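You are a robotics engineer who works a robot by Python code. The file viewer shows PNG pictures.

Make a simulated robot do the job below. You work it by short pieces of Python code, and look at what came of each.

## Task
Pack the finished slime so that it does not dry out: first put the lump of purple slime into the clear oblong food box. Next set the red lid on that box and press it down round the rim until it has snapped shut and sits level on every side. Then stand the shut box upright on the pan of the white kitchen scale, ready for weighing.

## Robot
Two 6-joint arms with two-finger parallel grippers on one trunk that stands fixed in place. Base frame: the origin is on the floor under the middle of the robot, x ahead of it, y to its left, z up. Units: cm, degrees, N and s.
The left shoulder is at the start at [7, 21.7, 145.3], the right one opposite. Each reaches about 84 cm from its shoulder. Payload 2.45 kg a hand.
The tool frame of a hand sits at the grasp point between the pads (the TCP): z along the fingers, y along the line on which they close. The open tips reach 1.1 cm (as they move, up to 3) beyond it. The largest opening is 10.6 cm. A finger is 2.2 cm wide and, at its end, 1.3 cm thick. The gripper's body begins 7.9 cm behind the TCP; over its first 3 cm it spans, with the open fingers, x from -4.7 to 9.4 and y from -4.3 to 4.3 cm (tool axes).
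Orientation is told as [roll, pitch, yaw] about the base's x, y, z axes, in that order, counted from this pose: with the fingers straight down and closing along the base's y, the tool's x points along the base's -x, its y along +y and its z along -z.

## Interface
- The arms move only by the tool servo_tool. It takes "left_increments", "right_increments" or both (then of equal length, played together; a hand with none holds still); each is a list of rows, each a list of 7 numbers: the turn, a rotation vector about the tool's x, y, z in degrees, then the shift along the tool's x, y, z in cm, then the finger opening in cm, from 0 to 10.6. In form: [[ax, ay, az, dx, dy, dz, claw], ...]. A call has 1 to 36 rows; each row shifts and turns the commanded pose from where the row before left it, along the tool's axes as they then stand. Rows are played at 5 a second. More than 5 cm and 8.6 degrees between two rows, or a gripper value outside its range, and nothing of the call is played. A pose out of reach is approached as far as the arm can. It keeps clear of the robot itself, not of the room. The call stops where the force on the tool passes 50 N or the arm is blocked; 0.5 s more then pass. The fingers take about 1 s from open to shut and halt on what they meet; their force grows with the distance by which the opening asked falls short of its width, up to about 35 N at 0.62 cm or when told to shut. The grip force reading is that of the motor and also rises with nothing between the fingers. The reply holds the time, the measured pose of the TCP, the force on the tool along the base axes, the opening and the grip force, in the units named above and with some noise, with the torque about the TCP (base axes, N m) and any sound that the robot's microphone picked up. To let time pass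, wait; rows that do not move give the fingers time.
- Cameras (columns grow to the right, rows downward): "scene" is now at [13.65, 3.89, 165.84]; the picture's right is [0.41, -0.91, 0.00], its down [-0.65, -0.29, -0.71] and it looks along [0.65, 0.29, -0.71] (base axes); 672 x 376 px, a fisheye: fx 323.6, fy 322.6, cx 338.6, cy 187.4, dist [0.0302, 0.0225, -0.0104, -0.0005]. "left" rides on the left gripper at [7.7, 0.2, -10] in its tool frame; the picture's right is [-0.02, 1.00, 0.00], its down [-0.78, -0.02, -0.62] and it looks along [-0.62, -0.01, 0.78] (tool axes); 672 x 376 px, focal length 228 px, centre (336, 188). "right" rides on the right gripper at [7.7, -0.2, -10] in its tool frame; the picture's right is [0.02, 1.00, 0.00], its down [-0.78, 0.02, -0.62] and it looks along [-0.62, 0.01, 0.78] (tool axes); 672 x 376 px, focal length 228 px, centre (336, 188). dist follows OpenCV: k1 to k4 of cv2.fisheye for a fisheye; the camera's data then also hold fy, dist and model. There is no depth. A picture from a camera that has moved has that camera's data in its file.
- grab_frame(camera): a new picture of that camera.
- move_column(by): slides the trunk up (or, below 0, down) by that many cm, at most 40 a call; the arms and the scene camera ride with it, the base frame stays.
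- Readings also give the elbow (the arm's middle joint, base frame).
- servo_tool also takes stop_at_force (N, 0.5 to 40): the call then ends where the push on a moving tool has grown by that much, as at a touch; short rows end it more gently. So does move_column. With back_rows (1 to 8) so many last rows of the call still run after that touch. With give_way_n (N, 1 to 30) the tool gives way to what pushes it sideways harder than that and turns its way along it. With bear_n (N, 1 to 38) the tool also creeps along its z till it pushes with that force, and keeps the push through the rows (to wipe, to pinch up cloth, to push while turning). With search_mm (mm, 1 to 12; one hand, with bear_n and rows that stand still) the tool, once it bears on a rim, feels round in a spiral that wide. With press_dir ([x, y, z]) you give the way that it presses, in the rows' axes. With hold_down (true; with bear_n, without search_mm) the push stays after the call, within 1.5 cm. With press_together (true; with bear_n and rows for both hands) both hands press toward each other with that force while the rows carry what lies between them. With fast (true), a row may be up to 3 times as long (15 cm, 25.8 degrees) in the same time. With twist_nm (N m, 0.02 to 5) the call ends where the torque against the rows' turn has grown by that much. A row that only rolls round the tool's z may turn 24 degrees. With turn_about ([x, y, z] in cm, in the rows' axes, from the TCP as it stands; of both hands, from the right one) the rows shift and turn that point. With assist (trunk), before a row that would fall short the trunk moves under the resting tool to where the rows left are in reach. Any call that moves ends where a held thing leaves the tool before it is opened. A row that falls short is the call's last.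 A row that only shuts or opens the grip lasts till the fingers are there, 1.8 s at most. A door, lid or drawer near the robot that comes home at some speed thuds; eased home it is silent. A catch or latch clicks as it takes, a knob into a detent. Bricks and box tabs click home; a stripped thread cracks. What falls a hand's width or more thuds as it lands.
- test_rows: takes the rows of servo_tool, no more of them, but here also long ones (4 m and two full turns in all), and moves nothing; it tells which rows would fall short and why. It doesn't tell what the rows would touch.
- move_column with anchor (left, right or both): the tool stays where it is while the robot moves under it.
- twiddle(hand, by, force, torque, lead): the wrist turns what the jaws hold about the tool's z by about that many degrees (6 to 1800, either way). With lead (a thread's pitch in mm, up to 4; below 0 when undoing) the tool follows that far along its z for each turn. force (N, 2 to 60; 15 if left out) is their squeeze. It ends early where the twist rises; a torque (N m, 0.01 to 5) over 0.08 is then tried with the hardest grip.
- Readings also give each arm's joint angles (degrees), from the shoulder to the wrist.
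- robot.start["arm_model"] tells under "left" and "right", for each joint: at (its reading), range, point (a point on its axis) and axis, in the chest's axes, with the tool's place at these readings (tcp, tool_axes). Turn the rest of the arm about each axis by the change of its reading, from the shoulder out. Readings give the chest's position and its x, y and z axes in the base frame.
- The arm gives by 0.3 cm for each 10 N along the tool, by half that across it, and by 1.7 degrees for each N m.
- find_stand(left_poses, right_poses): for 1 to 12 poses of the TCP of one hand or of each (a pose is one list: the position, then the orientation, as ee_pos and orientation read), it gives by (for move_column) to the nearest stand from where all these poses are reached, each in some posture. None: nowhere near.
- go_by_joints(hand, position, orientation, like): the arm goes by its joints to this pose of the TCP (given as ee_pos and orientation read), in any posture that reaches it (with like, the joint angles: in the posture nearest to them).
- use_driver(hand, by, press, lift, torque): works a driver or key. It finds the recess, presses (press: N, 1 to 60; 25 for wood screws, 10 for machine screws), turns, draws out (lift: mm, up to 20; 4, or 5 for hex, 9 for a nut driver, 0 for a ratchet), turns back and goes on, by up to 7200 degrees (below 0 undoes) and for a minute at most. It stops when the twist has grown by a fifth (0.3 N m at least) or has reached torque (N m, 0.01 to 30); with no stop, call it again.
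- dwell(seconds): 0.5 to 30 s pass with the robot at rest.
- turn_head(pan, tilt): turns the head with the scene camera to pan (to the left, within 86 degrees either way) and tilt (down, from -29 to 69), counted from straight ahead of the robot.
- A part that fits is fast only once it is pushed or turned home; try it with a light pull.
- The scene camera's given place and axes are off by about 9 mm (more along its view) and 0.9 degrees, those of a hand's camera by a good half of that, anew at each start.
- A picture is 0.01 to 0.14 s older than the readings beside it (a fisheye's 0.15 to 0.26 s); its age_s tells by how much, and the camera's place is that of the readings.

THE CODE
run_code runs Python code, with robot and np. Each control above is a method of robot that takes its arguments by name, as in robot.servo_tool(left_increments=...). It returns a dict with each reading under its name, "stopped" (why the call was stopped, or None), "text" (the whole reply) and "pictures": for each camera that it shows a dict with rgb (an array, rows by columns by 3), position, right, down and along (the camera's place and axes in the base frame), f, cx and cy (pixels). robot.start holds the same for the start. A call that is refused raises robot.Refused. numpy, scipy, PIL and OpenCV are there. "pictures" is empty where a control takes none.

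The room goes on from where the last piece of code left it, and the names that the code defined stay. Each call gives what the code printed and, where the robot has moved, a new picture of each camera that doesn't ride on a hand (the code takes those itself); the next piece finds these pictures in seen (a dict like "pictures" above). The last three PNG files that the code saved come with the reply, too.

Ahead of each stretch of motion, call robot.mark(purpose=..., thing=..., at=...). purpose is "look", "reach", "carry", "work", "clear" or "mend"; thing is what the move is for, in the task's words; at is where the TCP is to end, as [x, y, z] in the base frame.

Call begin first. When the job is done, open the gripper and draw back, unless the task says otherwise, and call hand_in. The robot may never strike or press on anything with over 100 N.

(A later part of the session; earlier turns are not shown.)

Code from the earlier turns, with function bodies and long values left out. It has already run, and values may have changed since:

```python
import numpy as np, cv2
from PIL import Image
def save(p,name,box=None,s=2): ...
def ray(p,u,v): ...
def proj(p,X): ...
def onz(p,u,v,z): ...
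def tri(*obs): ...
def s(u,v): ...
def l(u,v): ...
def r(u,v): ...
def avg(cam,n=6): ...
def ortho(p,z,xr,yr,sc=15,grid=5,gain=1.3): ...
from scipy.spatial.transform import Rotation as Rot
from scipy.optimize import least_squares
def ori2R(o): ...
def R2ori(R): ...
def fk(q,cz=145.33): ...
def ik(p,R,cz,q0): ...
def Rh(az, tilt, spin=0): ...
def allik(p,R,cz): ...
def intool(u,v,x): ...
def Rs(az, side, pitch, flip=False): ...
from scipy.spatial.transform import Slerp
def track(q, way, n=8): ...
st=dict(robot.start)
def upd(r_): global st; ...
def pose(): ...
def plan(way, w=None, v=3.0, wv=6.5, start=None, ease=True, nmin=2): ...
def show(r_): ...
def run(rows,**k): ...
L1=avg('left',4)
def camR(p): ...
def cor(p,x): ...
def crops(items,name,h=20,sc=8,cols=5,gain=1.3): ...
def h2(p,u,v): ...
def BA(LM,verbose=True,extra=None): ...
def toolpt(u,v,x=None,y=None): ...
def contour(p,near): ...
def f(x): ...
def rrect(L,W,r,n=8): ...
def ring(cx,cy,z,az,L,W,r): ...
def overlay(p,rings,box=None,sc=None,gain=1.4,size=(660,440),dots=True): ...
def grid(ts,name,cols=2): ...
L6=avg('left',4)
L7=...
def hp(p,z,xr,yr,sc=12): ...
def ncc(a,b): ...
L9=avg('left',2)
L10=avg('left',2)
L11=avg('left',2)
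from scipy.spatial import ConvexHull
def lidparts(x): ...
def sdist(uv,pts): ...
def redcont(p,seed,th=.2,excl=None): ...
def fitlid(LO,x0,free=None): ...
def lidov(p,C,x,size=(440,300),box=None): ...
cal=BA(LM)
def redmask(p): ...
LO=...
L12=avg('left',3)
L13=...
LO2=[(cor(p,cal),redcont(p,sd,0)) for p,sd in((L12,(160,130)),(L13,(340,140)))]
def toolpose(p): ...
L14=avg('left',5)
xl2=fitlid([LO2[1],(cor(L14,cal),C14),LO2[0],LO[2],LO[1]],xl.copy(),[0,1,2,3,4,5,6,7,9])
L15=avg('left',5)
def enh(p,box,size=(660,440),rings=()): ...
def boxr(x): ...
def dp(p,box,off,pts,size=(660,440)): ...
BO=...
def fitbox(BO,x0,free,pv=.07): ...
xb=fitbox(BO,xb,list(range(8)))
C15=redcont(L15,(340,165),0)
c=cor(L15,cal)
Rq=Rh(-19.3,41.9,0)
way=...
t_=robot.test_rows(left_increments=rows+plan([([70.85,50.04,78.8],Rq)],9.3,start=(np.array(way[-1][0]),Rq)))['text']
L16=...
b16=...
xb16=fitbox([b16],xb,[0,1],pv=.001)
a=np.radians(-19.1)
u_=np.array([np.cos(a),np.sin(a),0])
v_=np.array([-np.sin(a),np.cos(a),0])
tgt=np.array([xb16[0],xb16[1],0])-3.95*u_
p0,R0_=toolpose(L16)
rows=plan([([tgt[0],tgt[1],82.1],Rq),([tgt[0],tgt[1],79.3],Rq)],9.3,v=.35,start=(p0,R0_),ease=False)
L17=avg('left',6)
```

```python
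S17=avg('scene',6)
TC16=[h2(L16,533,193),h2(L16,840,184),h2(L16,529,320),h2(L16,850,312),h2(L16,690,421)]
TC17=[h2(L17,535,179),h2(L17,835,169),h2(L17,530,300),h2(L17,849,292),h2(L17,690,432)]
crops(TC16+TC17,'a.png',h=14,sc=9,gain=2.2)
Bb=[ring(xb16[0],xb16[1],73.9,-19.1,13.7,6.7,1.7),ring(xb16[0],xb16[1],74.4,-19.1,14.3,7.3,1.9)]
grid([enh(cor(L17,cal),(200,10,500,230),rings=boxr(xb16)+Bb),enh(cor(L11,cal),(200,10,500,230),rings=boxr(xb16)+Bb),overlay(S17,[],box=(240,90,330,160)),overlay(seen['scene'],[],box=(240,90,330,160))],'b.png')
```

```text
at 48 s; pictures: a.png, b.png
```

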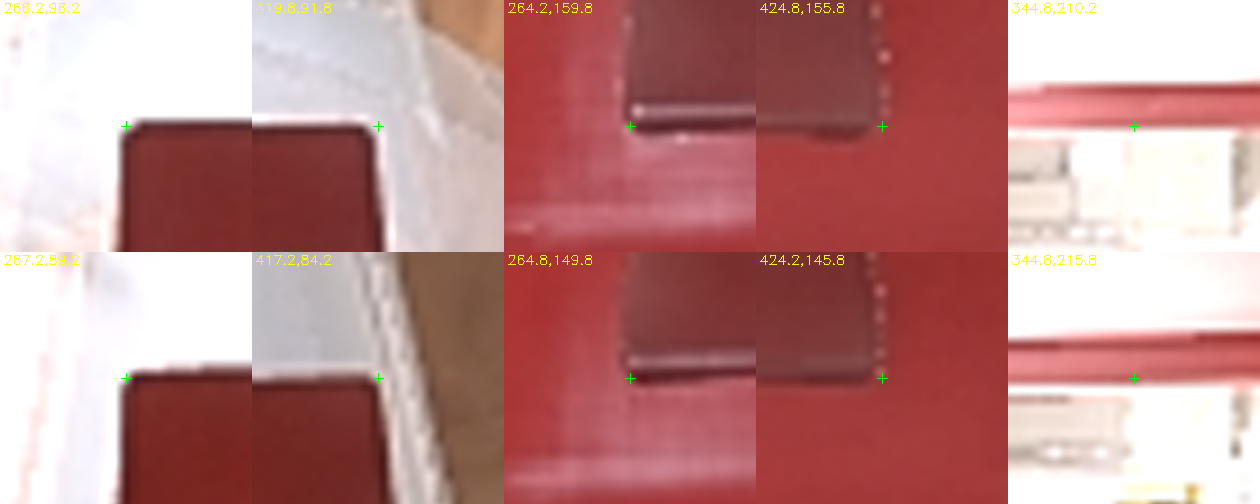

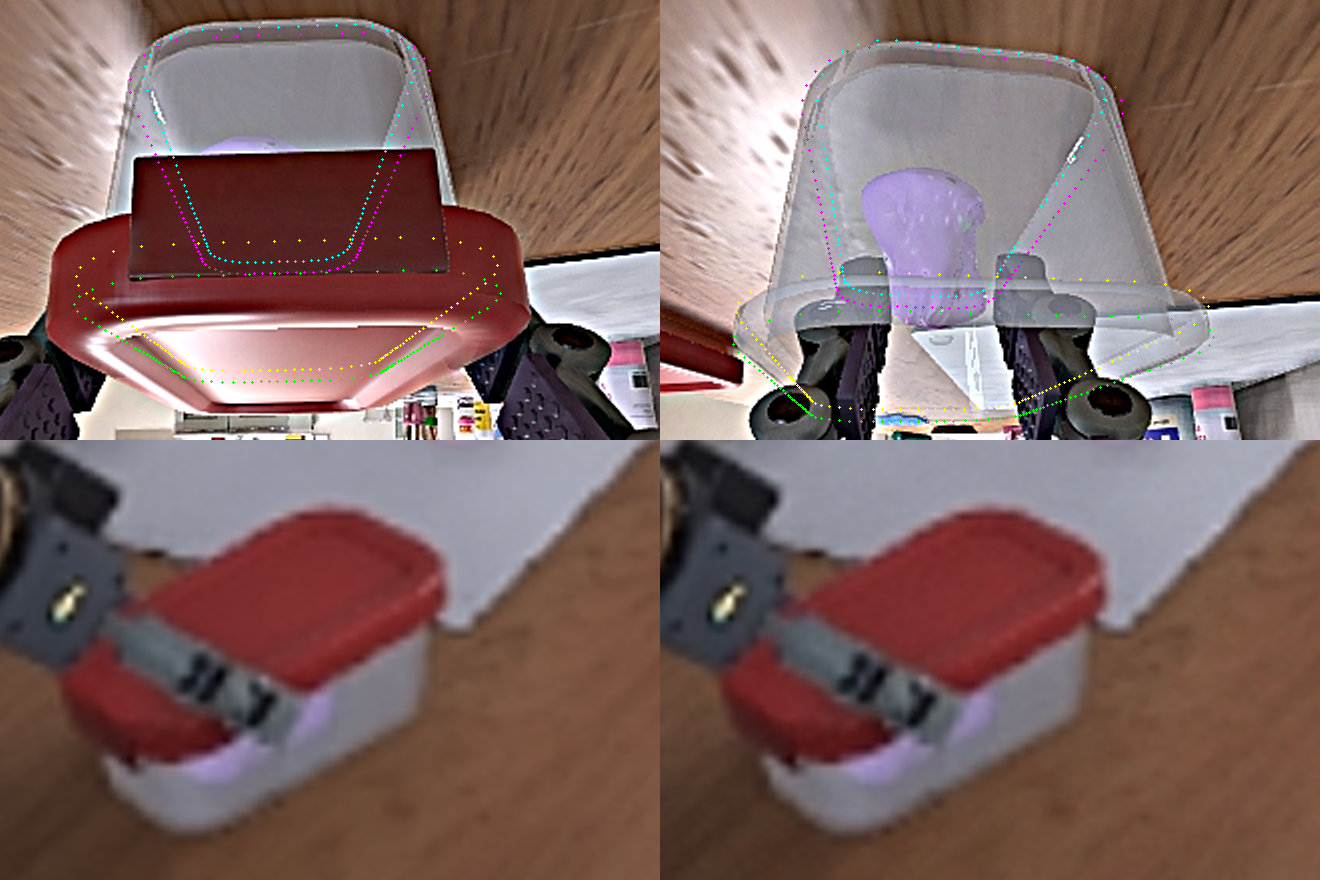

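```python
VB=[(L10,(240,40,470,190)),(L12,(260,15,455,175)),(L6,(255,0,490,140)),(L11,(225,135,485,230))]
grid([enh(cor(p,cal),b,rings=boxr(xb)) for p,b in VB],'a.png')
def rect(p,z,sc=42,gain=1.5):
    # top view in the box's own axes
    us=np.arange(10,-10,-1/sc);vs=np.arange(5.2,-5.2,-1/sc);V,U=np.meshgrid(vs,us)
    X=np.array([xb[0],xb[1],z])+U.ravel()[:,None]*u_+V.ravel()[:,None]*v_
    uv=proj(p,X).astype(np.float32);im=np.asarray(p['rgb'],np.float32);im=np.clip((im+1.0*(im-cv2.GaussianBlur(im,(0,0),4)))*gain,0,255).astype(np.uint8)
    t=np.ascontiguousarray(cv2.remap(im,uv[:,0].reshape(U.shape),uv[:,1].reshape(U.shape),cv2.INTER_CUBIC))
    for q in rrect(xb[3],xb[4],xb[5]): cv2.circle(t,(int((5.2-q[1])*sc),int((10-q[0])*sc)),1,(0,255,0),-1)
    return t
Image.fromarray(np.hstack([rect(cor(p,cal),79.75) for p in(L6,L10,L12)])).save('b.png')
```

```text
at 48 s; pictures: a.png, b.png
```

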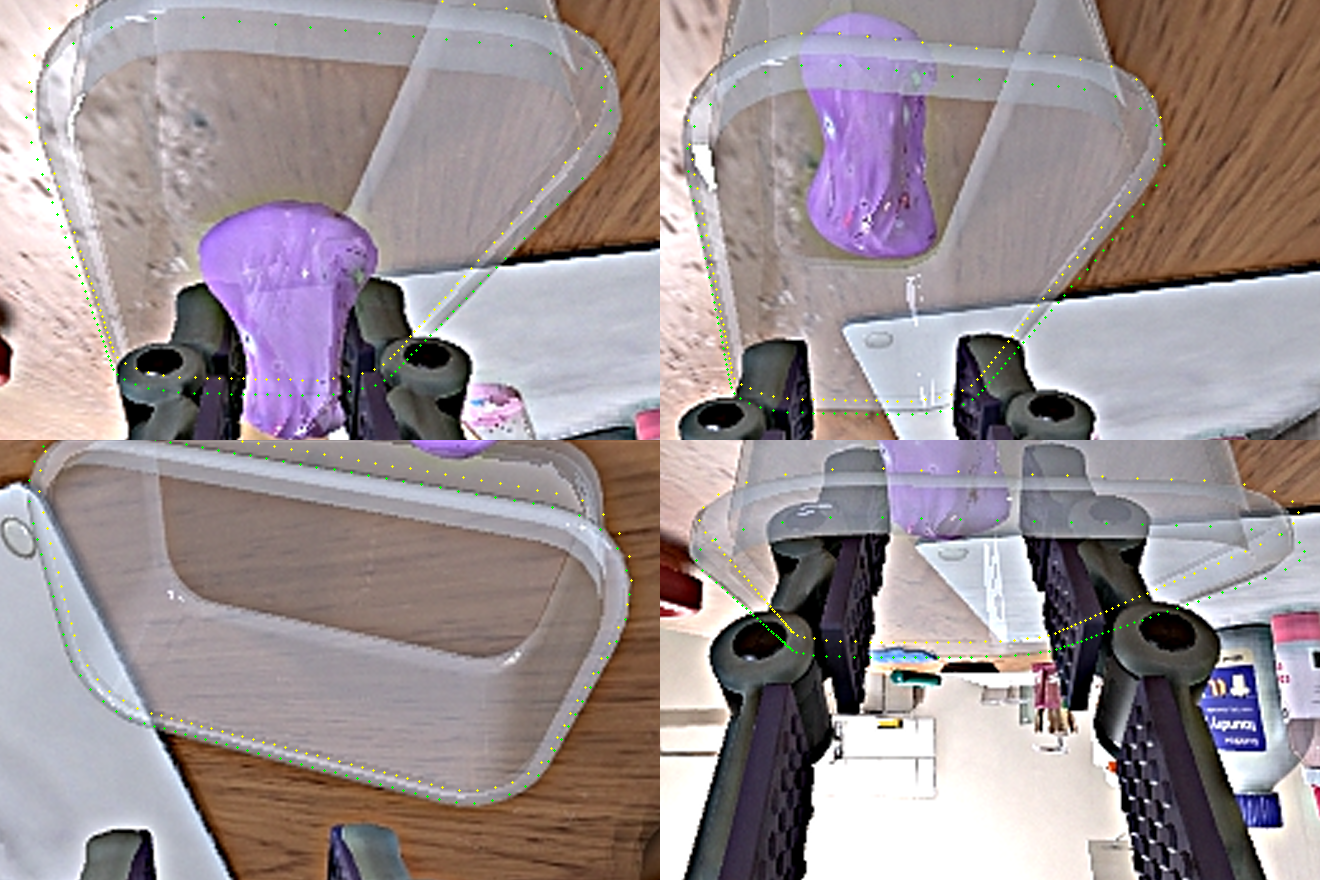

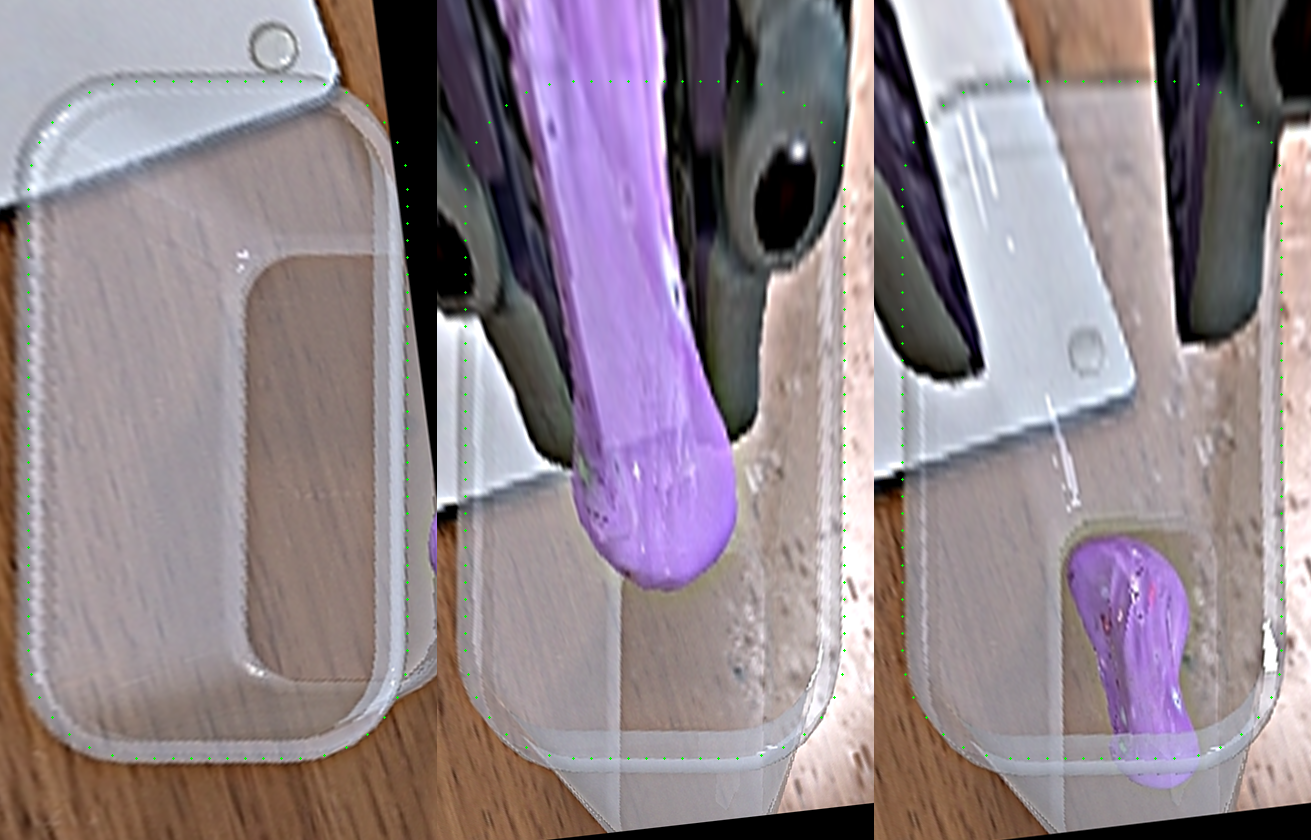

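```python
def rect2(p,z,sc=30):
    us=np.arange(9,-9,-1/sc);vs=np.arange(5.4,-5.4,-1/sc);V,U=np.meshgrid(vs,us)
    X=np.array([xb[0],xb[1],z])+U.ravel()[:,None]*u_+V.ravel()[:,None]*v_
    uv=proj(p,X).astype(np.float32);im=np.asarray(p['rgb'],np.float32);im=np.clip((im+1.5*(im-cv2.GaussianBlur(im,(0,0),5)))*1.6,0,255).astype(np.uint8)
    t=np.ascontiguousarray(cv2.remap(im,uv[:,0].reshape(U.shape),uv[:,1].reshape(U.shape),cv2.INTER_CUBIC))
    for q in rrect(14,6.6,1.7): cv2.circle(t,(int((5.4-q[1])*sc),int((9-q[0])*sc)),1,(0,255,0),-1)
    return t
Image.fromarray(np.vstack([np.hstack([rect2(cor(p,cal),74.2) for p in ps]) for ps in((L6,L9,L10,L11),(L12,L14,L16,L17))])).save('b.png')
```

```text
at 48 s; pictures: b.png
```

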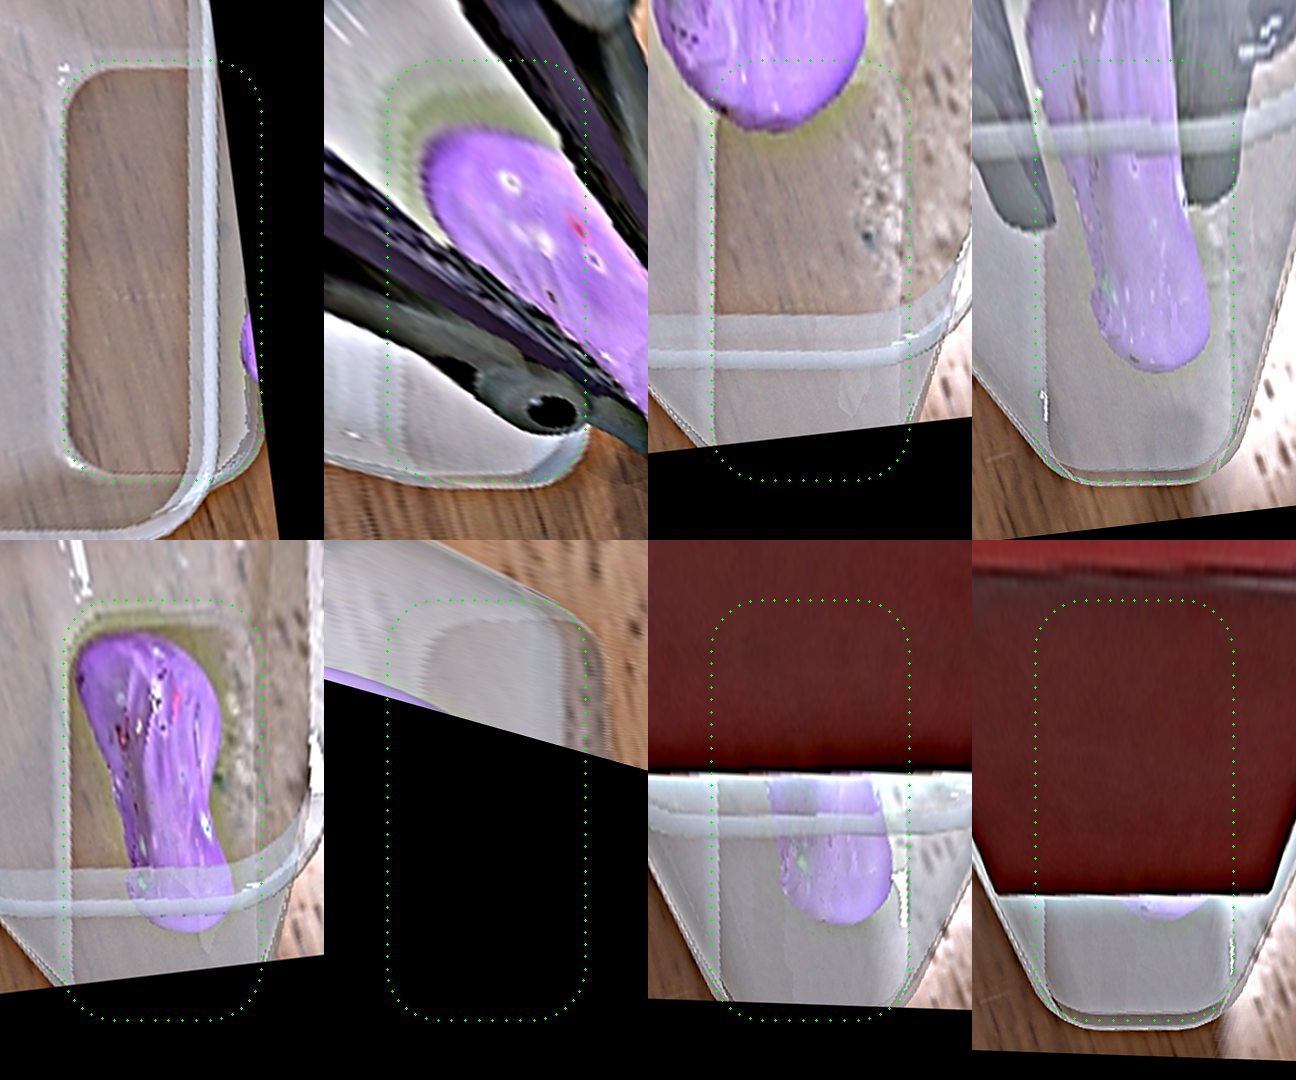

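```python
robot.mark(purpose='carry',thing='red lid',at=[71.2,49.9,79.8])
p0,R0_=toolpose(L17)
N=p0-4.5*u_
def about(p,R,c,rv):
    Q=Rot.from_rotvec(np.radians(rv)).as_matrix();return c+Q@(p-c),Q@R
p1,R1=about(p0,R0_,N,np.array([0,0,.8]));p1=p1+.4*u_+[0,0,.25]
p2,R2=about(p1,R1,N+.4*u_,3.0*v_)
p3=p2+[0,0,-1.2]
print(p1,p2,R2ori(R2))
rowsA=plan([(p1,R1)],9.3,v=.3,start=(p0,R0_),ease=False)
rowsB=plan([(p2,R2)],9.3,v=.3,wv=1,start=(p1,R1),ease=False)
rowsC=plan([(p3,R2)],9.3,v=.2,start=(p2,R2),ease=False)
t_=robot.test_rows(left_increments=rowsA+rowsB+rowsC)['text'];print(t_)
if 'every row' in t_:
    r_=run(rowsA+rowsB+rowsC,stop_at_force=5)
    L18=avg('left',6);save(L18,'l.png')
    print(toolpose(L18)[0].round(2),R2ori(toolpose(L18)[1]).round(2))
```

```text
[71.26031108 49.85542336 80.65718763] [71.26684776 49.85315983 80.42135616] [  0.23820873 -39.06199232 -18.46836555]
every row is in reach
t 50.6 stop stopped in row 11 (left hand): the force on the tool changed by as much as was asked; the commanded pose now lies on the row's line, as far along as the tool got pos [71.31, 49.9, 80.1] ori [0.1, -39.1, -18.6] F [0.8, -1.1, 1.3] M [0.04, -0.04, -0.02] w 9.76 20.1 q [59.4, 33.5, 0.0, 31.0, 46.1, -68.1, -51.6] cz [0.39, 0.1, 107.44]
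  >> ["left joints allow a turn about the tool's z of: [120.0, -220.0]", "stopped in row 11 (left hand): the force on the tool changed by as much as was asked; the commanded pose now lies on the row's line, as far along as the tool got"]
[71.19 49.94 80.05] [  0.08 -39.32 -18.57]
at 51 s; pictures: scene, l.png
```

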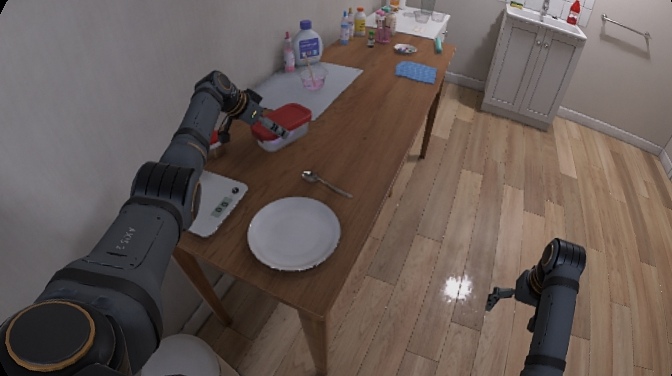

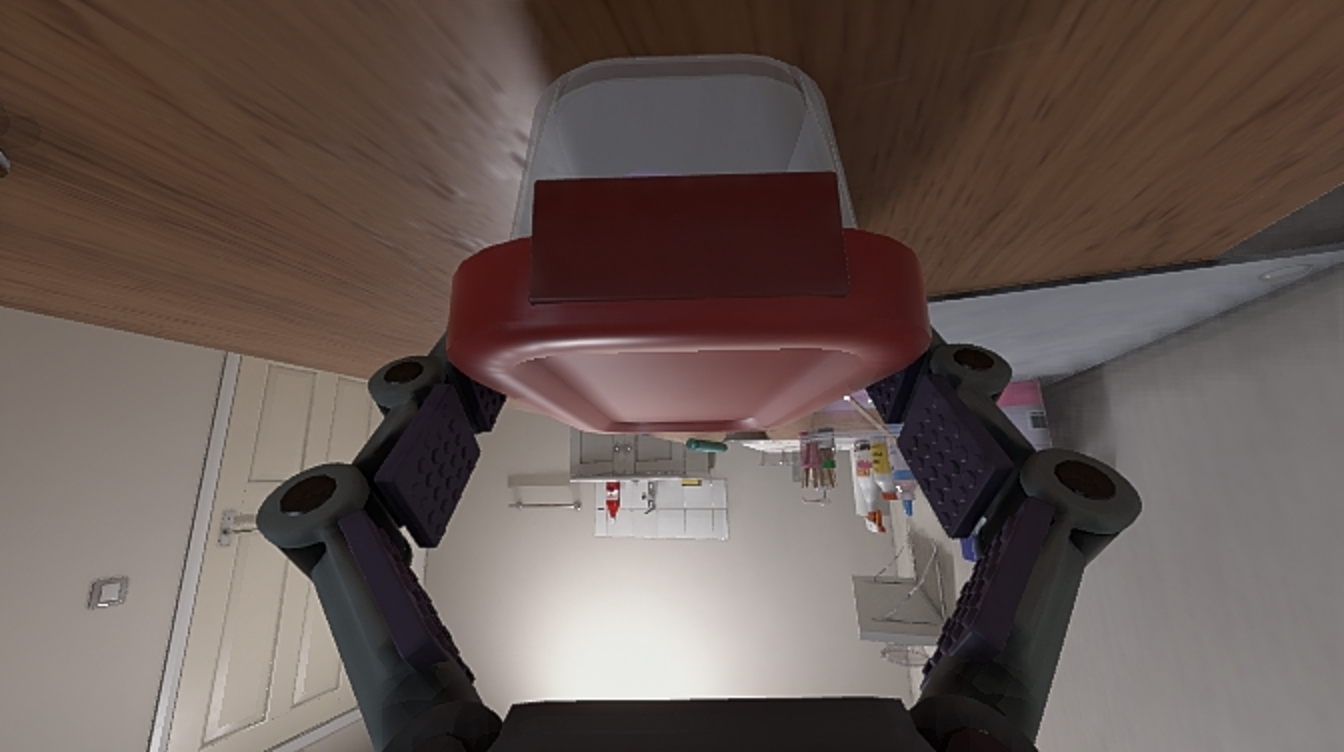

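```python
p0,R0_=toolpose(L18)
a=np.radians(-18.4);u_=np.array([np.cos(a),np.sin(a),0]);v_=np.array([-np.sin(a),np.cos(a),0])
c_=np.array([74.92,48.70,80.5])
TIP=np.array([1.0,0,3.0])
def presspose(du,dv,az,tilt,h=0):
    R=Rh(az,tilt,0);return c_+du*u_+dv*v_+[0,0,h]-R@TIP,R
q=st['left_joint angles']
for nm,args in dict(near=(-7.7,0,-5,40),left=(0,4.2,10,50),far=(7.6,0,20,55),right=(0,-4.2,15,45),fl=(6.9,3.4,20,57),fr=(6.9,-3.4,20,55)).items():
    p,R=presspose(*args,h=-1);q1,e=ik(p,R,107.44,[55,25,0,40,20,-50,-10]);print(nm,p.round(1),q1.round(),round(e,2))
robot.mark(purpose='clear',thing='red lid',at=[68.5,50.8,85.3])
ph,Rp1=presspose(-7.7,0,-5,40,h=1.3)
rows=[[0,0,0,0,0,0,10.6]]
pm=p0+[0,0,3.2]-1.4*u_
r1=plan([(pm,R0_)],10.6,v=1.7,start=(p0,R0_),ease=False)
run(rows+r1)
L19=avg('left',4);save(L19,'l.png');print(toolpose(L19)[0].round(2))
```

```text
near [66.5 51.2 82.4] [ 38.  42.   0.  64.  48. -70. -23.] 0.0
left [74.6 52.4 82.2] [ 50.  31.   0.  46.  31. -51. -14.] 0.0
far [80.4 45.7 82. ] [ 58.  18.   0.  35.   3. -40.   8.] 0.0
right [72.2 44.3 82.3] [ 41.  25.   0.  68.  16. -66.   6.] 0.0
fl [80.7 49.1 82. ] [ 64.  20.   0.  22.   7. -31.   2.] 0.0
fr [78.6 42.7 82. ] [ 49.  17.   0.  52.   0. -47.  13.] 0.0
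t 52.2 stop None pos [69.92, 50.47, 83.28] ori [0.1, -39.1, -18.6] F [-0.7, -1.8, 0.2] M [-0.02, -0.01, 0.0] w 10.57 0.1 q [54.7, 36.4, 0.0, 43.0, 48.1, -74.2, -45.8] cz [0.41, 0.14, 107.44]
  >> ["left joints allow a turn about the tool's z of: [120.0, -210.0]", 'heard: snap']
[69.72 50.41 83.36]
at 52 s; pictures: scene, l.png
```

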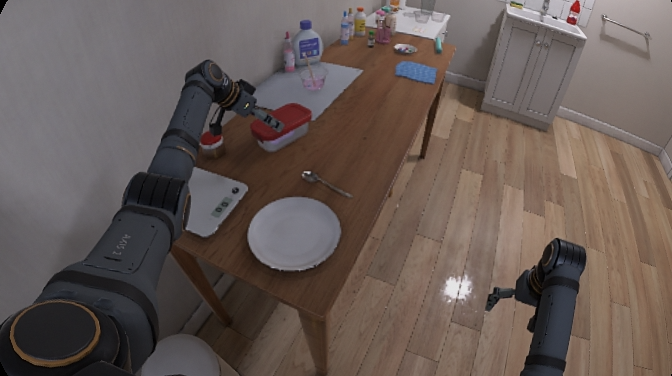

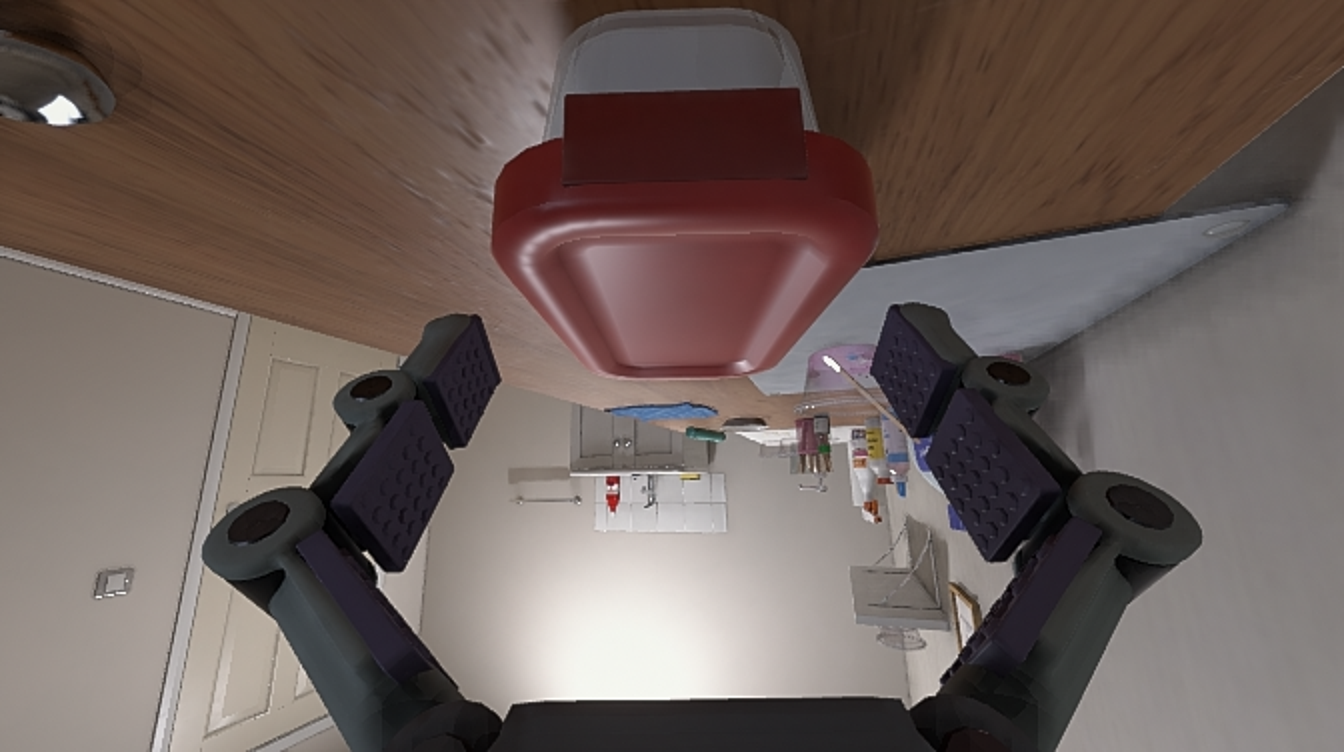

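```python
LT=[(cor(p,cal),redcont(p,sd,0)) for p,sd in((L13,(340,140)),(L14,(340,165)))]
xs_=fitlid(LT+[LO[2],LO[1],LO2[0]],xl2.copy(),[0,1,2,3,4,5,6,7,9,11])
base=xs_.copy();base[:3]=0
PB=[q-[0,0,xs_[7]] for q in lidparts(base)]
def lidP(y): 
    M=Rot.from_euler('xyz',y[3:6],degrees=True).as_matrix();return [q@M.T+y[:3] for q in PB]
def lidpose(obs,y0,free=range(6),show_=True):
    free=list(free)
    def f(z):
        y=y0.copy();y[free]=z;P=lidP(y)
        return np.concatenate([np.min([sdist(proj(p,q),C) for q in P],0) for p,C in obs])
    r_=least_squares(f,y0[free],loss='soft_l1',f_scale=.5);y=y0.copy();y[free]=r_.x
    M=Rot.from_euler('xyz',y[3:6],degrees=True).as_matrix()
    hs=[(M@np.array(k)+y[:3])[2].round(2) for k in([-7.7,0,0],[7.7,0,0],[0,4.2,0],[0,-4.2,0])]
    if show_: print('lid',y.round(2),'near far left right',hs,'res',np.median(np.abs(r_.fun)).round(2))
    return y
def lidov2(p,C,y,size=(660,440)):
    lo=C.min(0)-8;hi=C.max(0)+8
    t=overlay(p,[],box=(*lo,*hi),size=size);sc=min(size[0]/(hi[0]-lo[0]),size[1]/(hi[1]-lo[1]))
    for q in lidP(y):
        uv=proj(p,q);h=ConvexHull(uv);cv2.polylines(t,[((uv[h.vertices]-lo)*sc).round().astype(np.int32)],True,(0,255,0),1)
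    for c in C: cv2.circle(t,tuple(((c-lo)*sc).round().astype(int).tolist()),1,(255,255,0),-1)
    return t
for o in LT: lidpose([o],np.array([81.3,28,76.5,0,0,0.]))
y0=np.array([74.9,48.7,80.5,0,0,-18.4]);ts=[]
for p,sd in((L17,(340,170)),(L18,(340,170)),(L19,(340,140))):
    o=(cor(p,cal),redcont(p,sd,0));y=lidpose([o],y0);ts.append(lidov2(*o,y))
y19=y
S19=avg('scene',6);ts.append(overlay(S19,[],box=(240,90,330,160)))
grid(ts,'a.png')
```

```text
{'cx': 81.18, 'cy': 28.05, 'az': 0.38, 'L': 17.12, 'W': 10.02, 'r': 3.21, 'z0': 74.78, 'z1': 76.47, 'fl': 0.45, 'tw': 4.92, 'tt': 0.2, 'zt0': 74.01, 'zt1': 76.05} 0.47
lid [81.12 27.93 76.49  0.14 -0.18  0.09] near far left right [np.float64(76.47), np.float64(76.52), np.float64(76.51), np.float64(76.48)] res 0.2
lid [81.24 28.04 76.47  0.38 -0.1   0.34] near far left right [np.float64(76.46), np.float64(76.48), np.float64(76.5), np.float64(76.44)] res 0.27
lid [ 74.57  48.9   80.78   2.38  -1.03 -16.12] near far left right [np.float64(80.64), np.float64(80.92), np.float64(80.95), np.float64(80.6)] res 2.31
lid [ 7.484e+01  4.876e+01  8.053e+01  6.900e-01 -5.000e-02 -1.775e+01] near far left right [np.float64(80.52), np.float64(80.53), np.float64(80.58), np.float64(80.48)] res 0.68
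lid [ 7.482e+01  4.872e+01  8.067e+01  6.000e-02  1.400e-01 -1.856e+01] near far left right [np.float64(80.69), np.float64(80.65), np.float64(80.67), np.float64(80.67)] res 0.23
at 52 s; pictures: a.png
```

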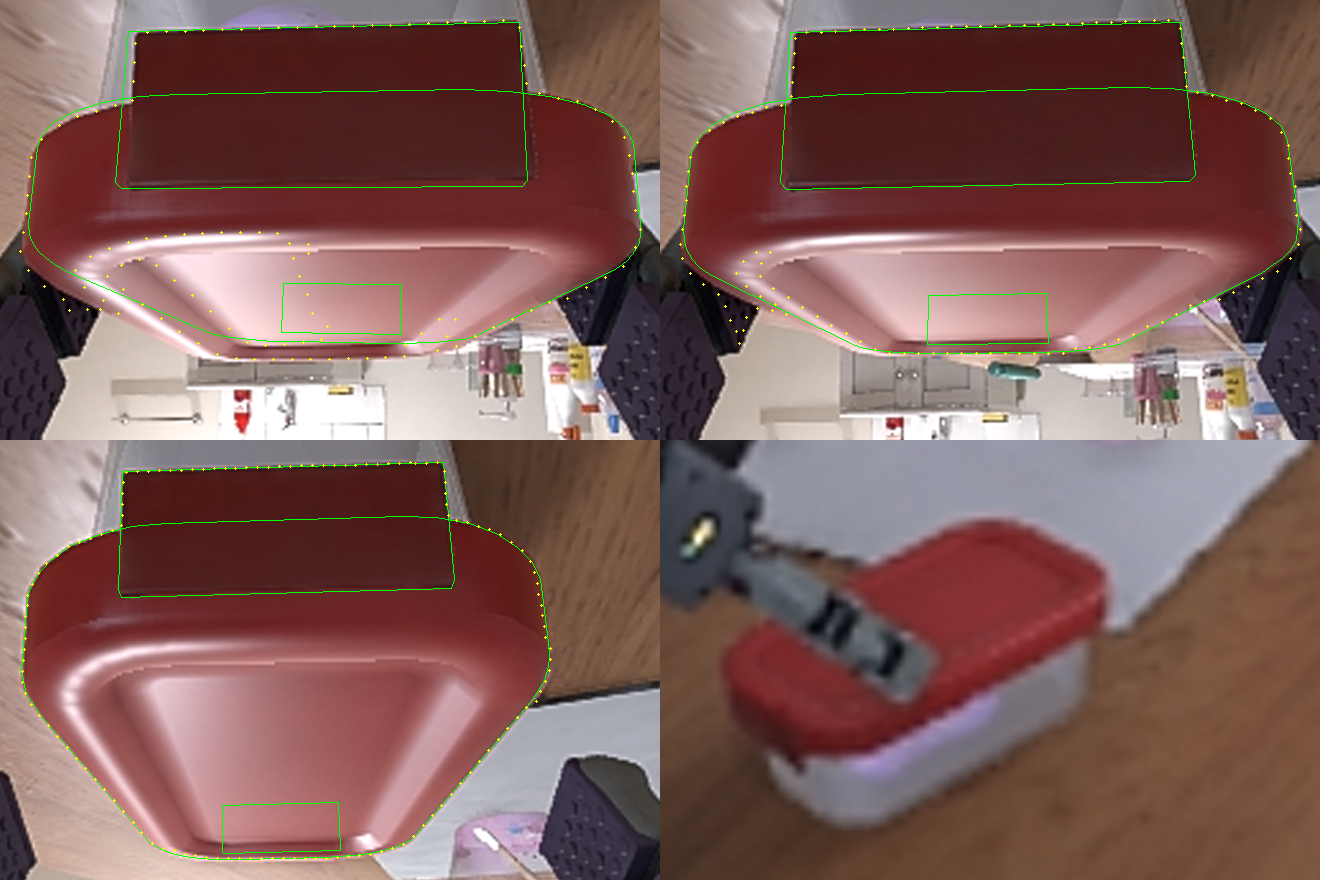

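```python
c_=np.array([y19[0],y19[1],80.67]);a=np.radians(y19[5]);u_=np.array([np.cos(a),np.sin(a),0]);v_=np.array([-np.sin(a),np.cos(a),0])
ph,Rp1=presspose(-7.6,0,-8,40,h=.7)
robot.mark(purpose='work',thing='red lid',at=(ph-[0,0,.9]).round(1).tolist())
p0,R0_=toolpose(L19)
rows=plan([((p0+ph)/2+[0,0,1.1],Slerp([0,1],Rot.from_matrix([R0_,Rp1]))(.5).as_matrix()),(ph,Rp1)],0,v=1.1,start=(p0,R0_),ease=False)
rows[0][6]=10.6;rows[1][6]=7
print(len(rows))
run(rows)
def press(F,n=4,**k):
    p,R=pose();d=R.T@np.array([0,0,-1.])
    return run([[0,0,0,0,0,0,0]]*n,bear_n=F,press_dir=d.round(4).tolist(),**k)
L20=avg('left',3);save(L20,'l.png');print(toolpose(L20)[0].round(2),ph.round(2))
```

```text
4
t 53.6 stop None pos [66.75, 50.97, 84.29] ori [0.0, -40.1, -7.8] F [-0.1, 0.6, -0.3] M [-0.05, 0.04, 0.03] w 0.01 18.9 q [40.1, 42.3, 0.0, 64.5, 50.1, -73.2, -25.3] cz [0.37, 0.15, 107.44]
  >> ["left joints allow a turn about the tool's z of: [140.0, -190.0]"]
[66.75 51.21 84.43] [66.46 51.3  84.31]
at 54 s; pictures: scene, l.png
```

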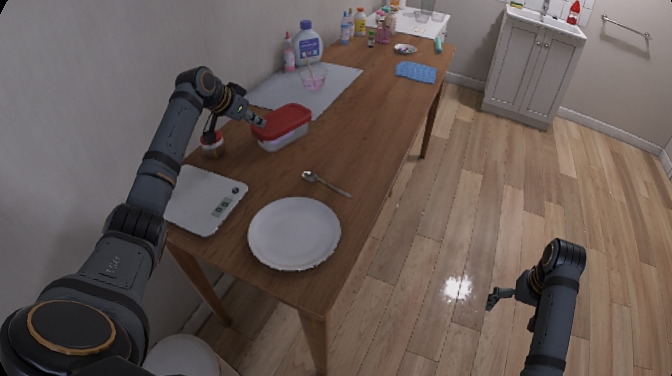

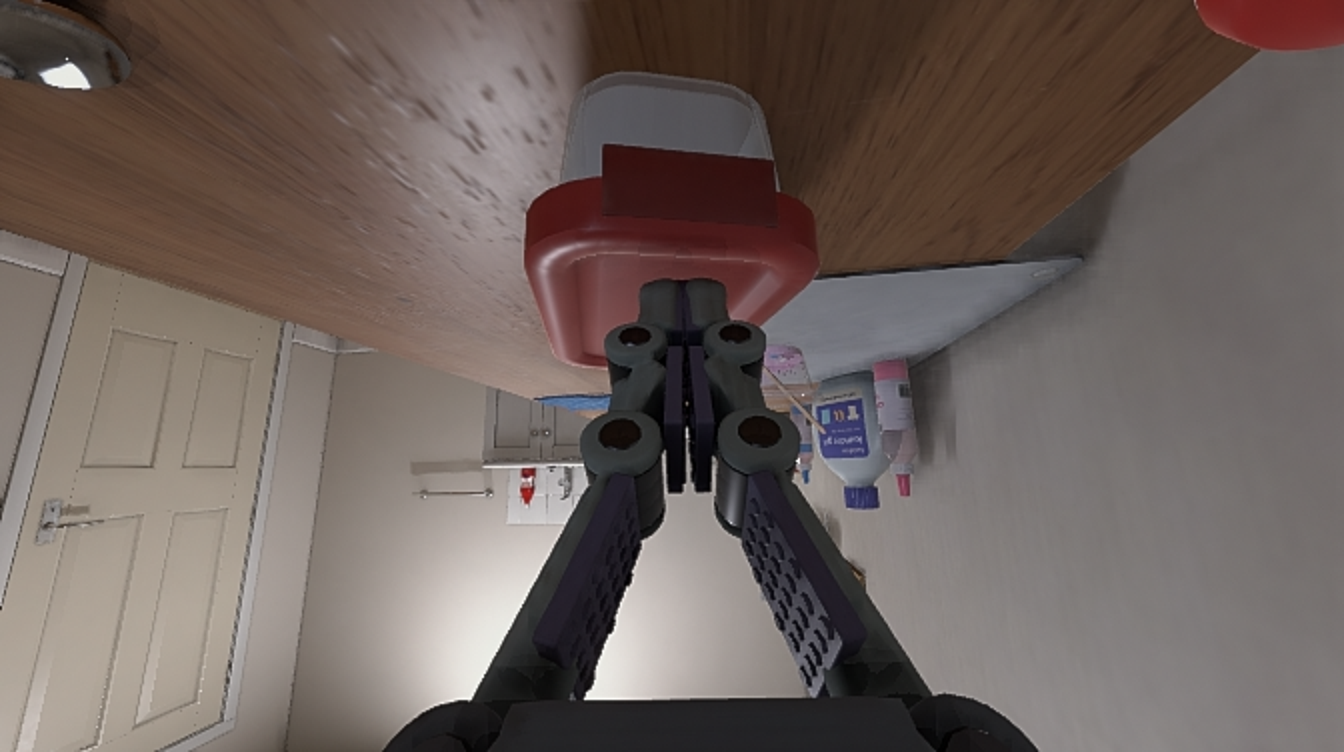

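```python
print(toolpt(685,279,x=1.1))
y20=lidpose([(cor(L20,cal),(lambda C:C[C[:,1]<136])(redcont(L20,(300,135),0)))],y19,free=[0,1,2])
r_=press(25)
L21=avg('left',3);save(L21,'l.png');print(toolpose(L21)[0].round(2))
```

```text
[1.1  0.08 2.81]
lid [ 7.517e+01  4.878e+01  8.055e+01  6.000e-02  1.400e-01 -1.856e+01] near far left right [np.float64(80.57), np.float64(80.53), np.float64(80.55), np.float64(80.54)] res 0.27
t 54.6 stop None pos [66.58, 51.06, 83.44] ori [0.3, -40.9, -8.0] F [-0.7, 1.8, 19.3] M [0.01, -0.18, -0.02] w 0.01 29.1 q [38.9, 42.2, 0.0, 63.9, 50.7, -71.0, -26.1] cz [-0.03, -0.08, 107.52]
  >> ["left joints allow a turn about the tool's z of: [140.0, -200.0]"]
[66.61 51.26 83.44]
at 55 s; pictures: scene, l.png
```

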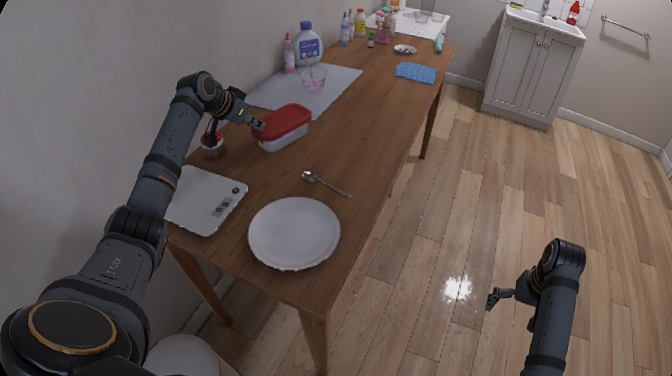

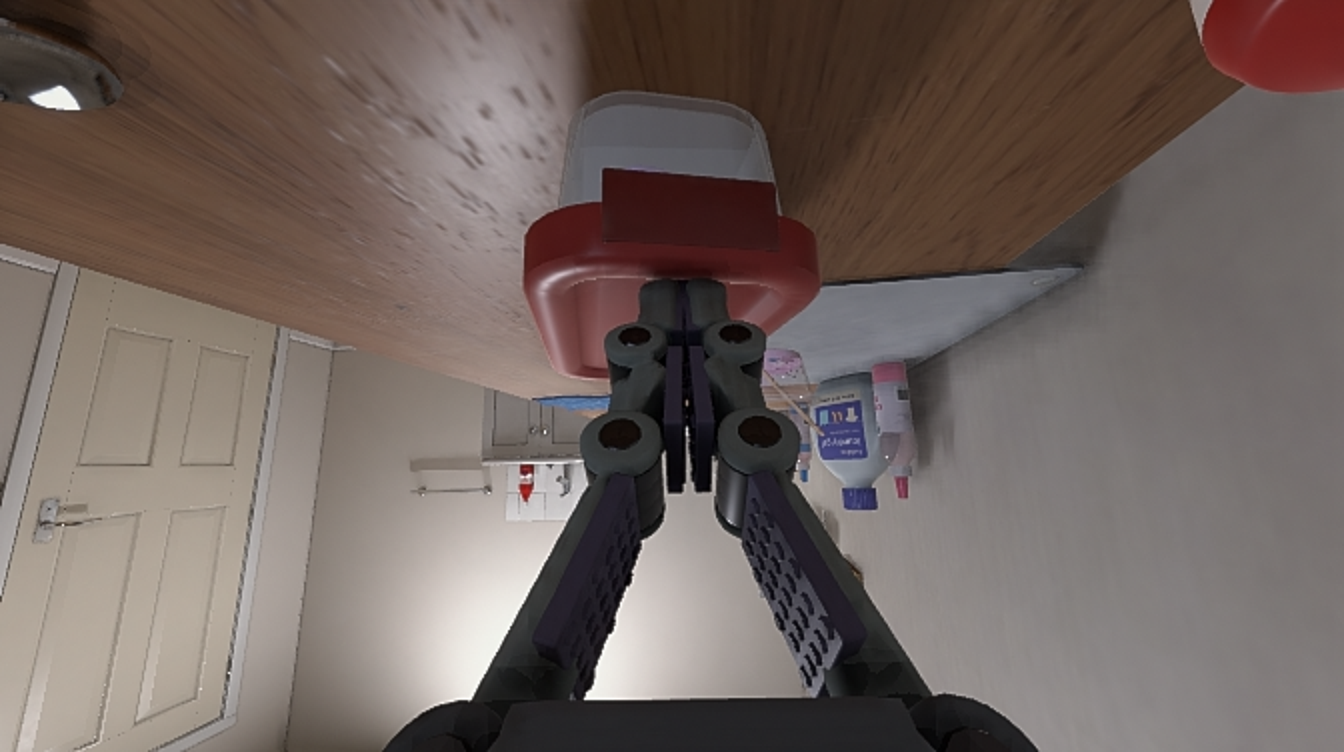

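```python
TIP=np.array([1.05,0,2.8])
def tipz(p): a,R=toolpose(p);return (a+R@TIP).round(2)
print(tipz(L21))
r_=press(36,n=4)
L22=avg('left',4);print(tipz(L22))
for p in(L20,L21,L22):
    C=redcont(p,(290,150),0);C=C[(C[:,1]<135)|(C[:,0]<298)|(C[:,0]>395)]
    y=lidpose([(cor(p,cal),C)],y19)
grid([enh(p,(240,25,430,200)) for p in(L21,L22)],'a.png')
```

```text
[67.64 51.14 80.64]
t 55.8 stop None pos [66.61, 51.15, 83.39] ori [0.9, -41.7, -8.2] F [-2.0, 5.8, 34.9] M [0.06, -0.31, 0.1] w 0.01 29.0 q [38.2, 42.3, 0.0, 64.0, 51.1, -69.6, -26.3] cz [-0.26, -0.2, 107.48]
  >> ["left joints allow a turn about the tool's z of: [140.0, -200.0]"]
[67.45 51.03 80.65]
lid [ 75.12  48.82  80.63  -0.1   -0.13 -18.05] near far left right [np.float64(80.61), np.float64(80.65), np.float64(80.62), np.float64(80.64)] res 0.28
lid [ 75.03  48.92  80.5    0.2   -0.77 -17.84] near far left right [np.float64(80.4), np.float64(80.61), np.float64(80.52), np.float64(80.49)] res 0.35
lid [ 74.85  48.83  80.54   0.41  -0.84 -17.65] near far left right [np.float64(80.43), np.float64(80.65), np.float64(80.57), np.float64(80.51)] res 0.35
at 56 s; pictures: scene, a.png
```

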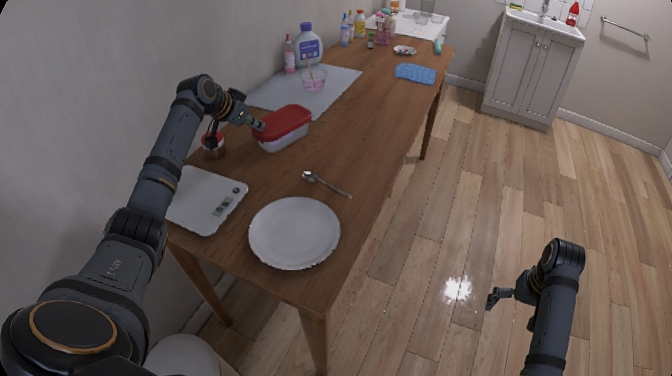

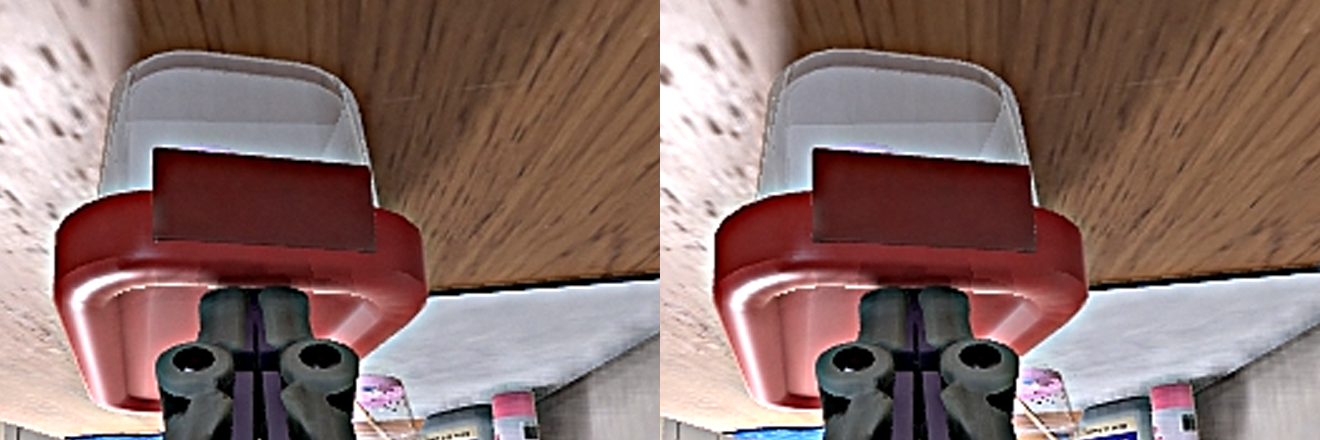

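```python
c_=np.array([74.95,48.8,80.67]);a=np.radians(-18.2);u_=np.array([np.cos(a),np.sin(a),0]);v_=np.array([-np.sin(a),np.cos(a),0])
p0,R0_=pose()
rows=[[0,0,0,*(R0_.T@np.array([0,0,.9])),0],[0,0,0,*(R0_.T@np.array([0,0,.9])),0]]
run(rows)
L23=avg('left',5);print(tipz(L23))
C=redcont(L23,(290,140),0);C=C[(C[:,1]<135)|(C[:,0]<298)|(C[:,0]>395)]
y23=lidpose([(cor(L23,cal),C)],y19)
grid([enh(p,(240,15,430,190)) for p in(L20,L23)],'a.png')
```

```text
t 56.5 stop None pos [66.77, 51.09, 83.52] ori [0.0, -40.2, -7.8] F [-0.5, 0.5, 9.5] M [-0.02, -0.08, 0.04] w 0.01 29.2 q [39.3, 42.2, 0.0, 63.9, 50.5, -71.9, -25.8] cz [0.16, -0.02, 107.54]
  >> ["left joints allow a turn about the tool's z of: [140.0, -190.0]"]
[67.55 50.93 80.68]
lid [ 7.492e+01  4.870e+01  8.047e+01 -4.000e-02 -2.300e-01 -1.794e+01] near far left right [np.float64(80.44), np.float64(80.5), np.float64(80.47), np.float64(80.47)] res 0.37
at 56 s; pictures: scene, a.png
```

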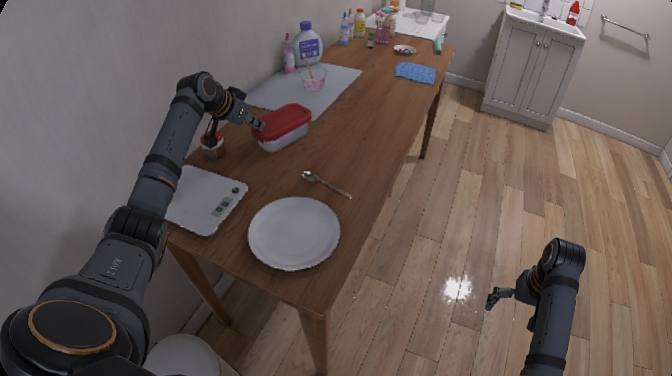

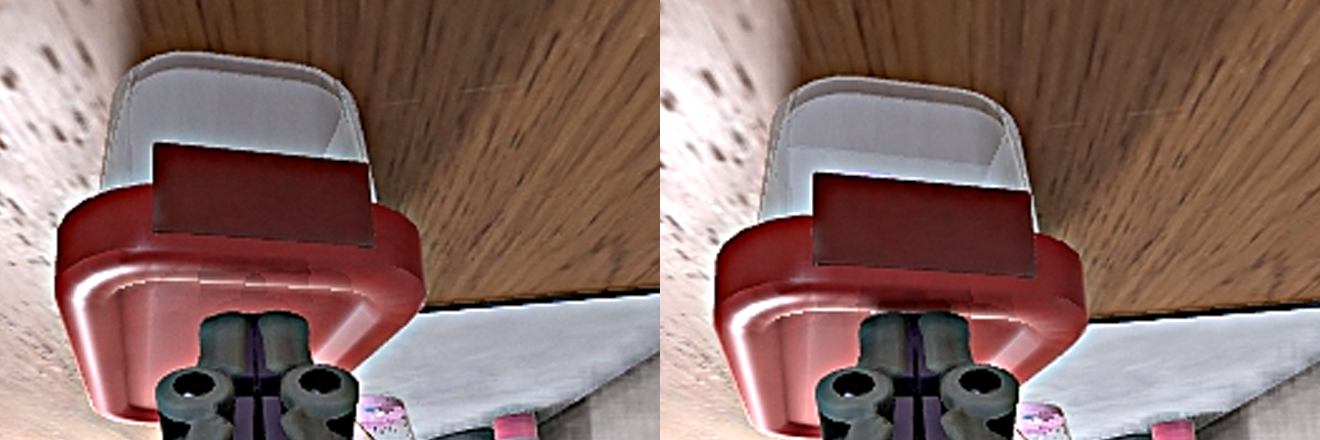

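```python
def hop(du,dv,az,tilt,sag,h=.45,up=1.2):
    p0,R0_=pose();p0=p0-[0,0,sag]
    ph,R1=presspose(du,dv,az,tilt,h=h)
    robot.mark(purpose='work',thing='red lid',at=(ph-[0,0,h+.1]).round(1).tolist())
    sl=Slerp([0,1],Rot.from_matrix([R0_,R1]))
    t0=p0+R0_@TIP;t1=ph+R1@TIP;zt=c_[2]+up
    way=[]
    for s_,z in((0.02,c_[2]+.6),(.3,zt),(.8,zt)):
        R=sl(s_).as_matrix();t=t0+(t1-t0)*s_;t[2]=z;way.append((t-R@TIP,R))
    way.append((ph,R1))
    rows=plan(way,0,v=2.0,wv=4.5,start=(p0,R0_))
    t_=robot.test_rows(left_increments=rows)['text'];print(len(rows),t_)
    assert 'every row' in t_
    return run(rows)
def lidnow(p,sd=None):
    m=redmask(p);m[:, :100]=-1;m[:,560:]=-1
    ys,xs=np.nonzero(cv2.erode((m>3).astype(np.uint8),np.ones((9,9),np.uint8)))
    i=len(ys)//3;C=redcont(p,(xs[i],ys[i]),0)
    fing=(C[:,1]>134)&(np.abs(C[:,0]-343)<np.interp(C[:,1],[134,158,165,200,240],[27,27,45,48,62]))
    return (cor(p,cal),C[~fing])
hop(0,3.8,8,48,.65)
L24=avg('left',4);print(tipz(L24))
o=lidnow(L24);y24=lidpose([o],y19);save(L24,'l.png');grid([lidov2(*o,y24)],'a.png',1)
```

```text
7 every row is in reach
t 59.1 stop None pos [74.58, 52.44, 83.8] ori [0.4, -47.7, 7.6] F [0.1, 0.3, -0.9] M [-0.01, -0.03, -0.04] w 0.01 29.6 q [52.7, 31.4, 0.0, 46.0, 31.1, -55.8, -16.6] cz [0.44, 0.04, 107.58]
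  >> ["left joints allow a turn about the tool's z of: [150.0, -190.0]"]
[76.1  52.56 81.06]
lid [ 75.29  49.15  80.32  -0.48  -0.66 -19.28] near far left right [np.float64(80.23), np.float64(80.41), np.float64(80.28), np.float64(80.35)] res 0.55
at 59 s; pictures: scene, l.png, a.png
```

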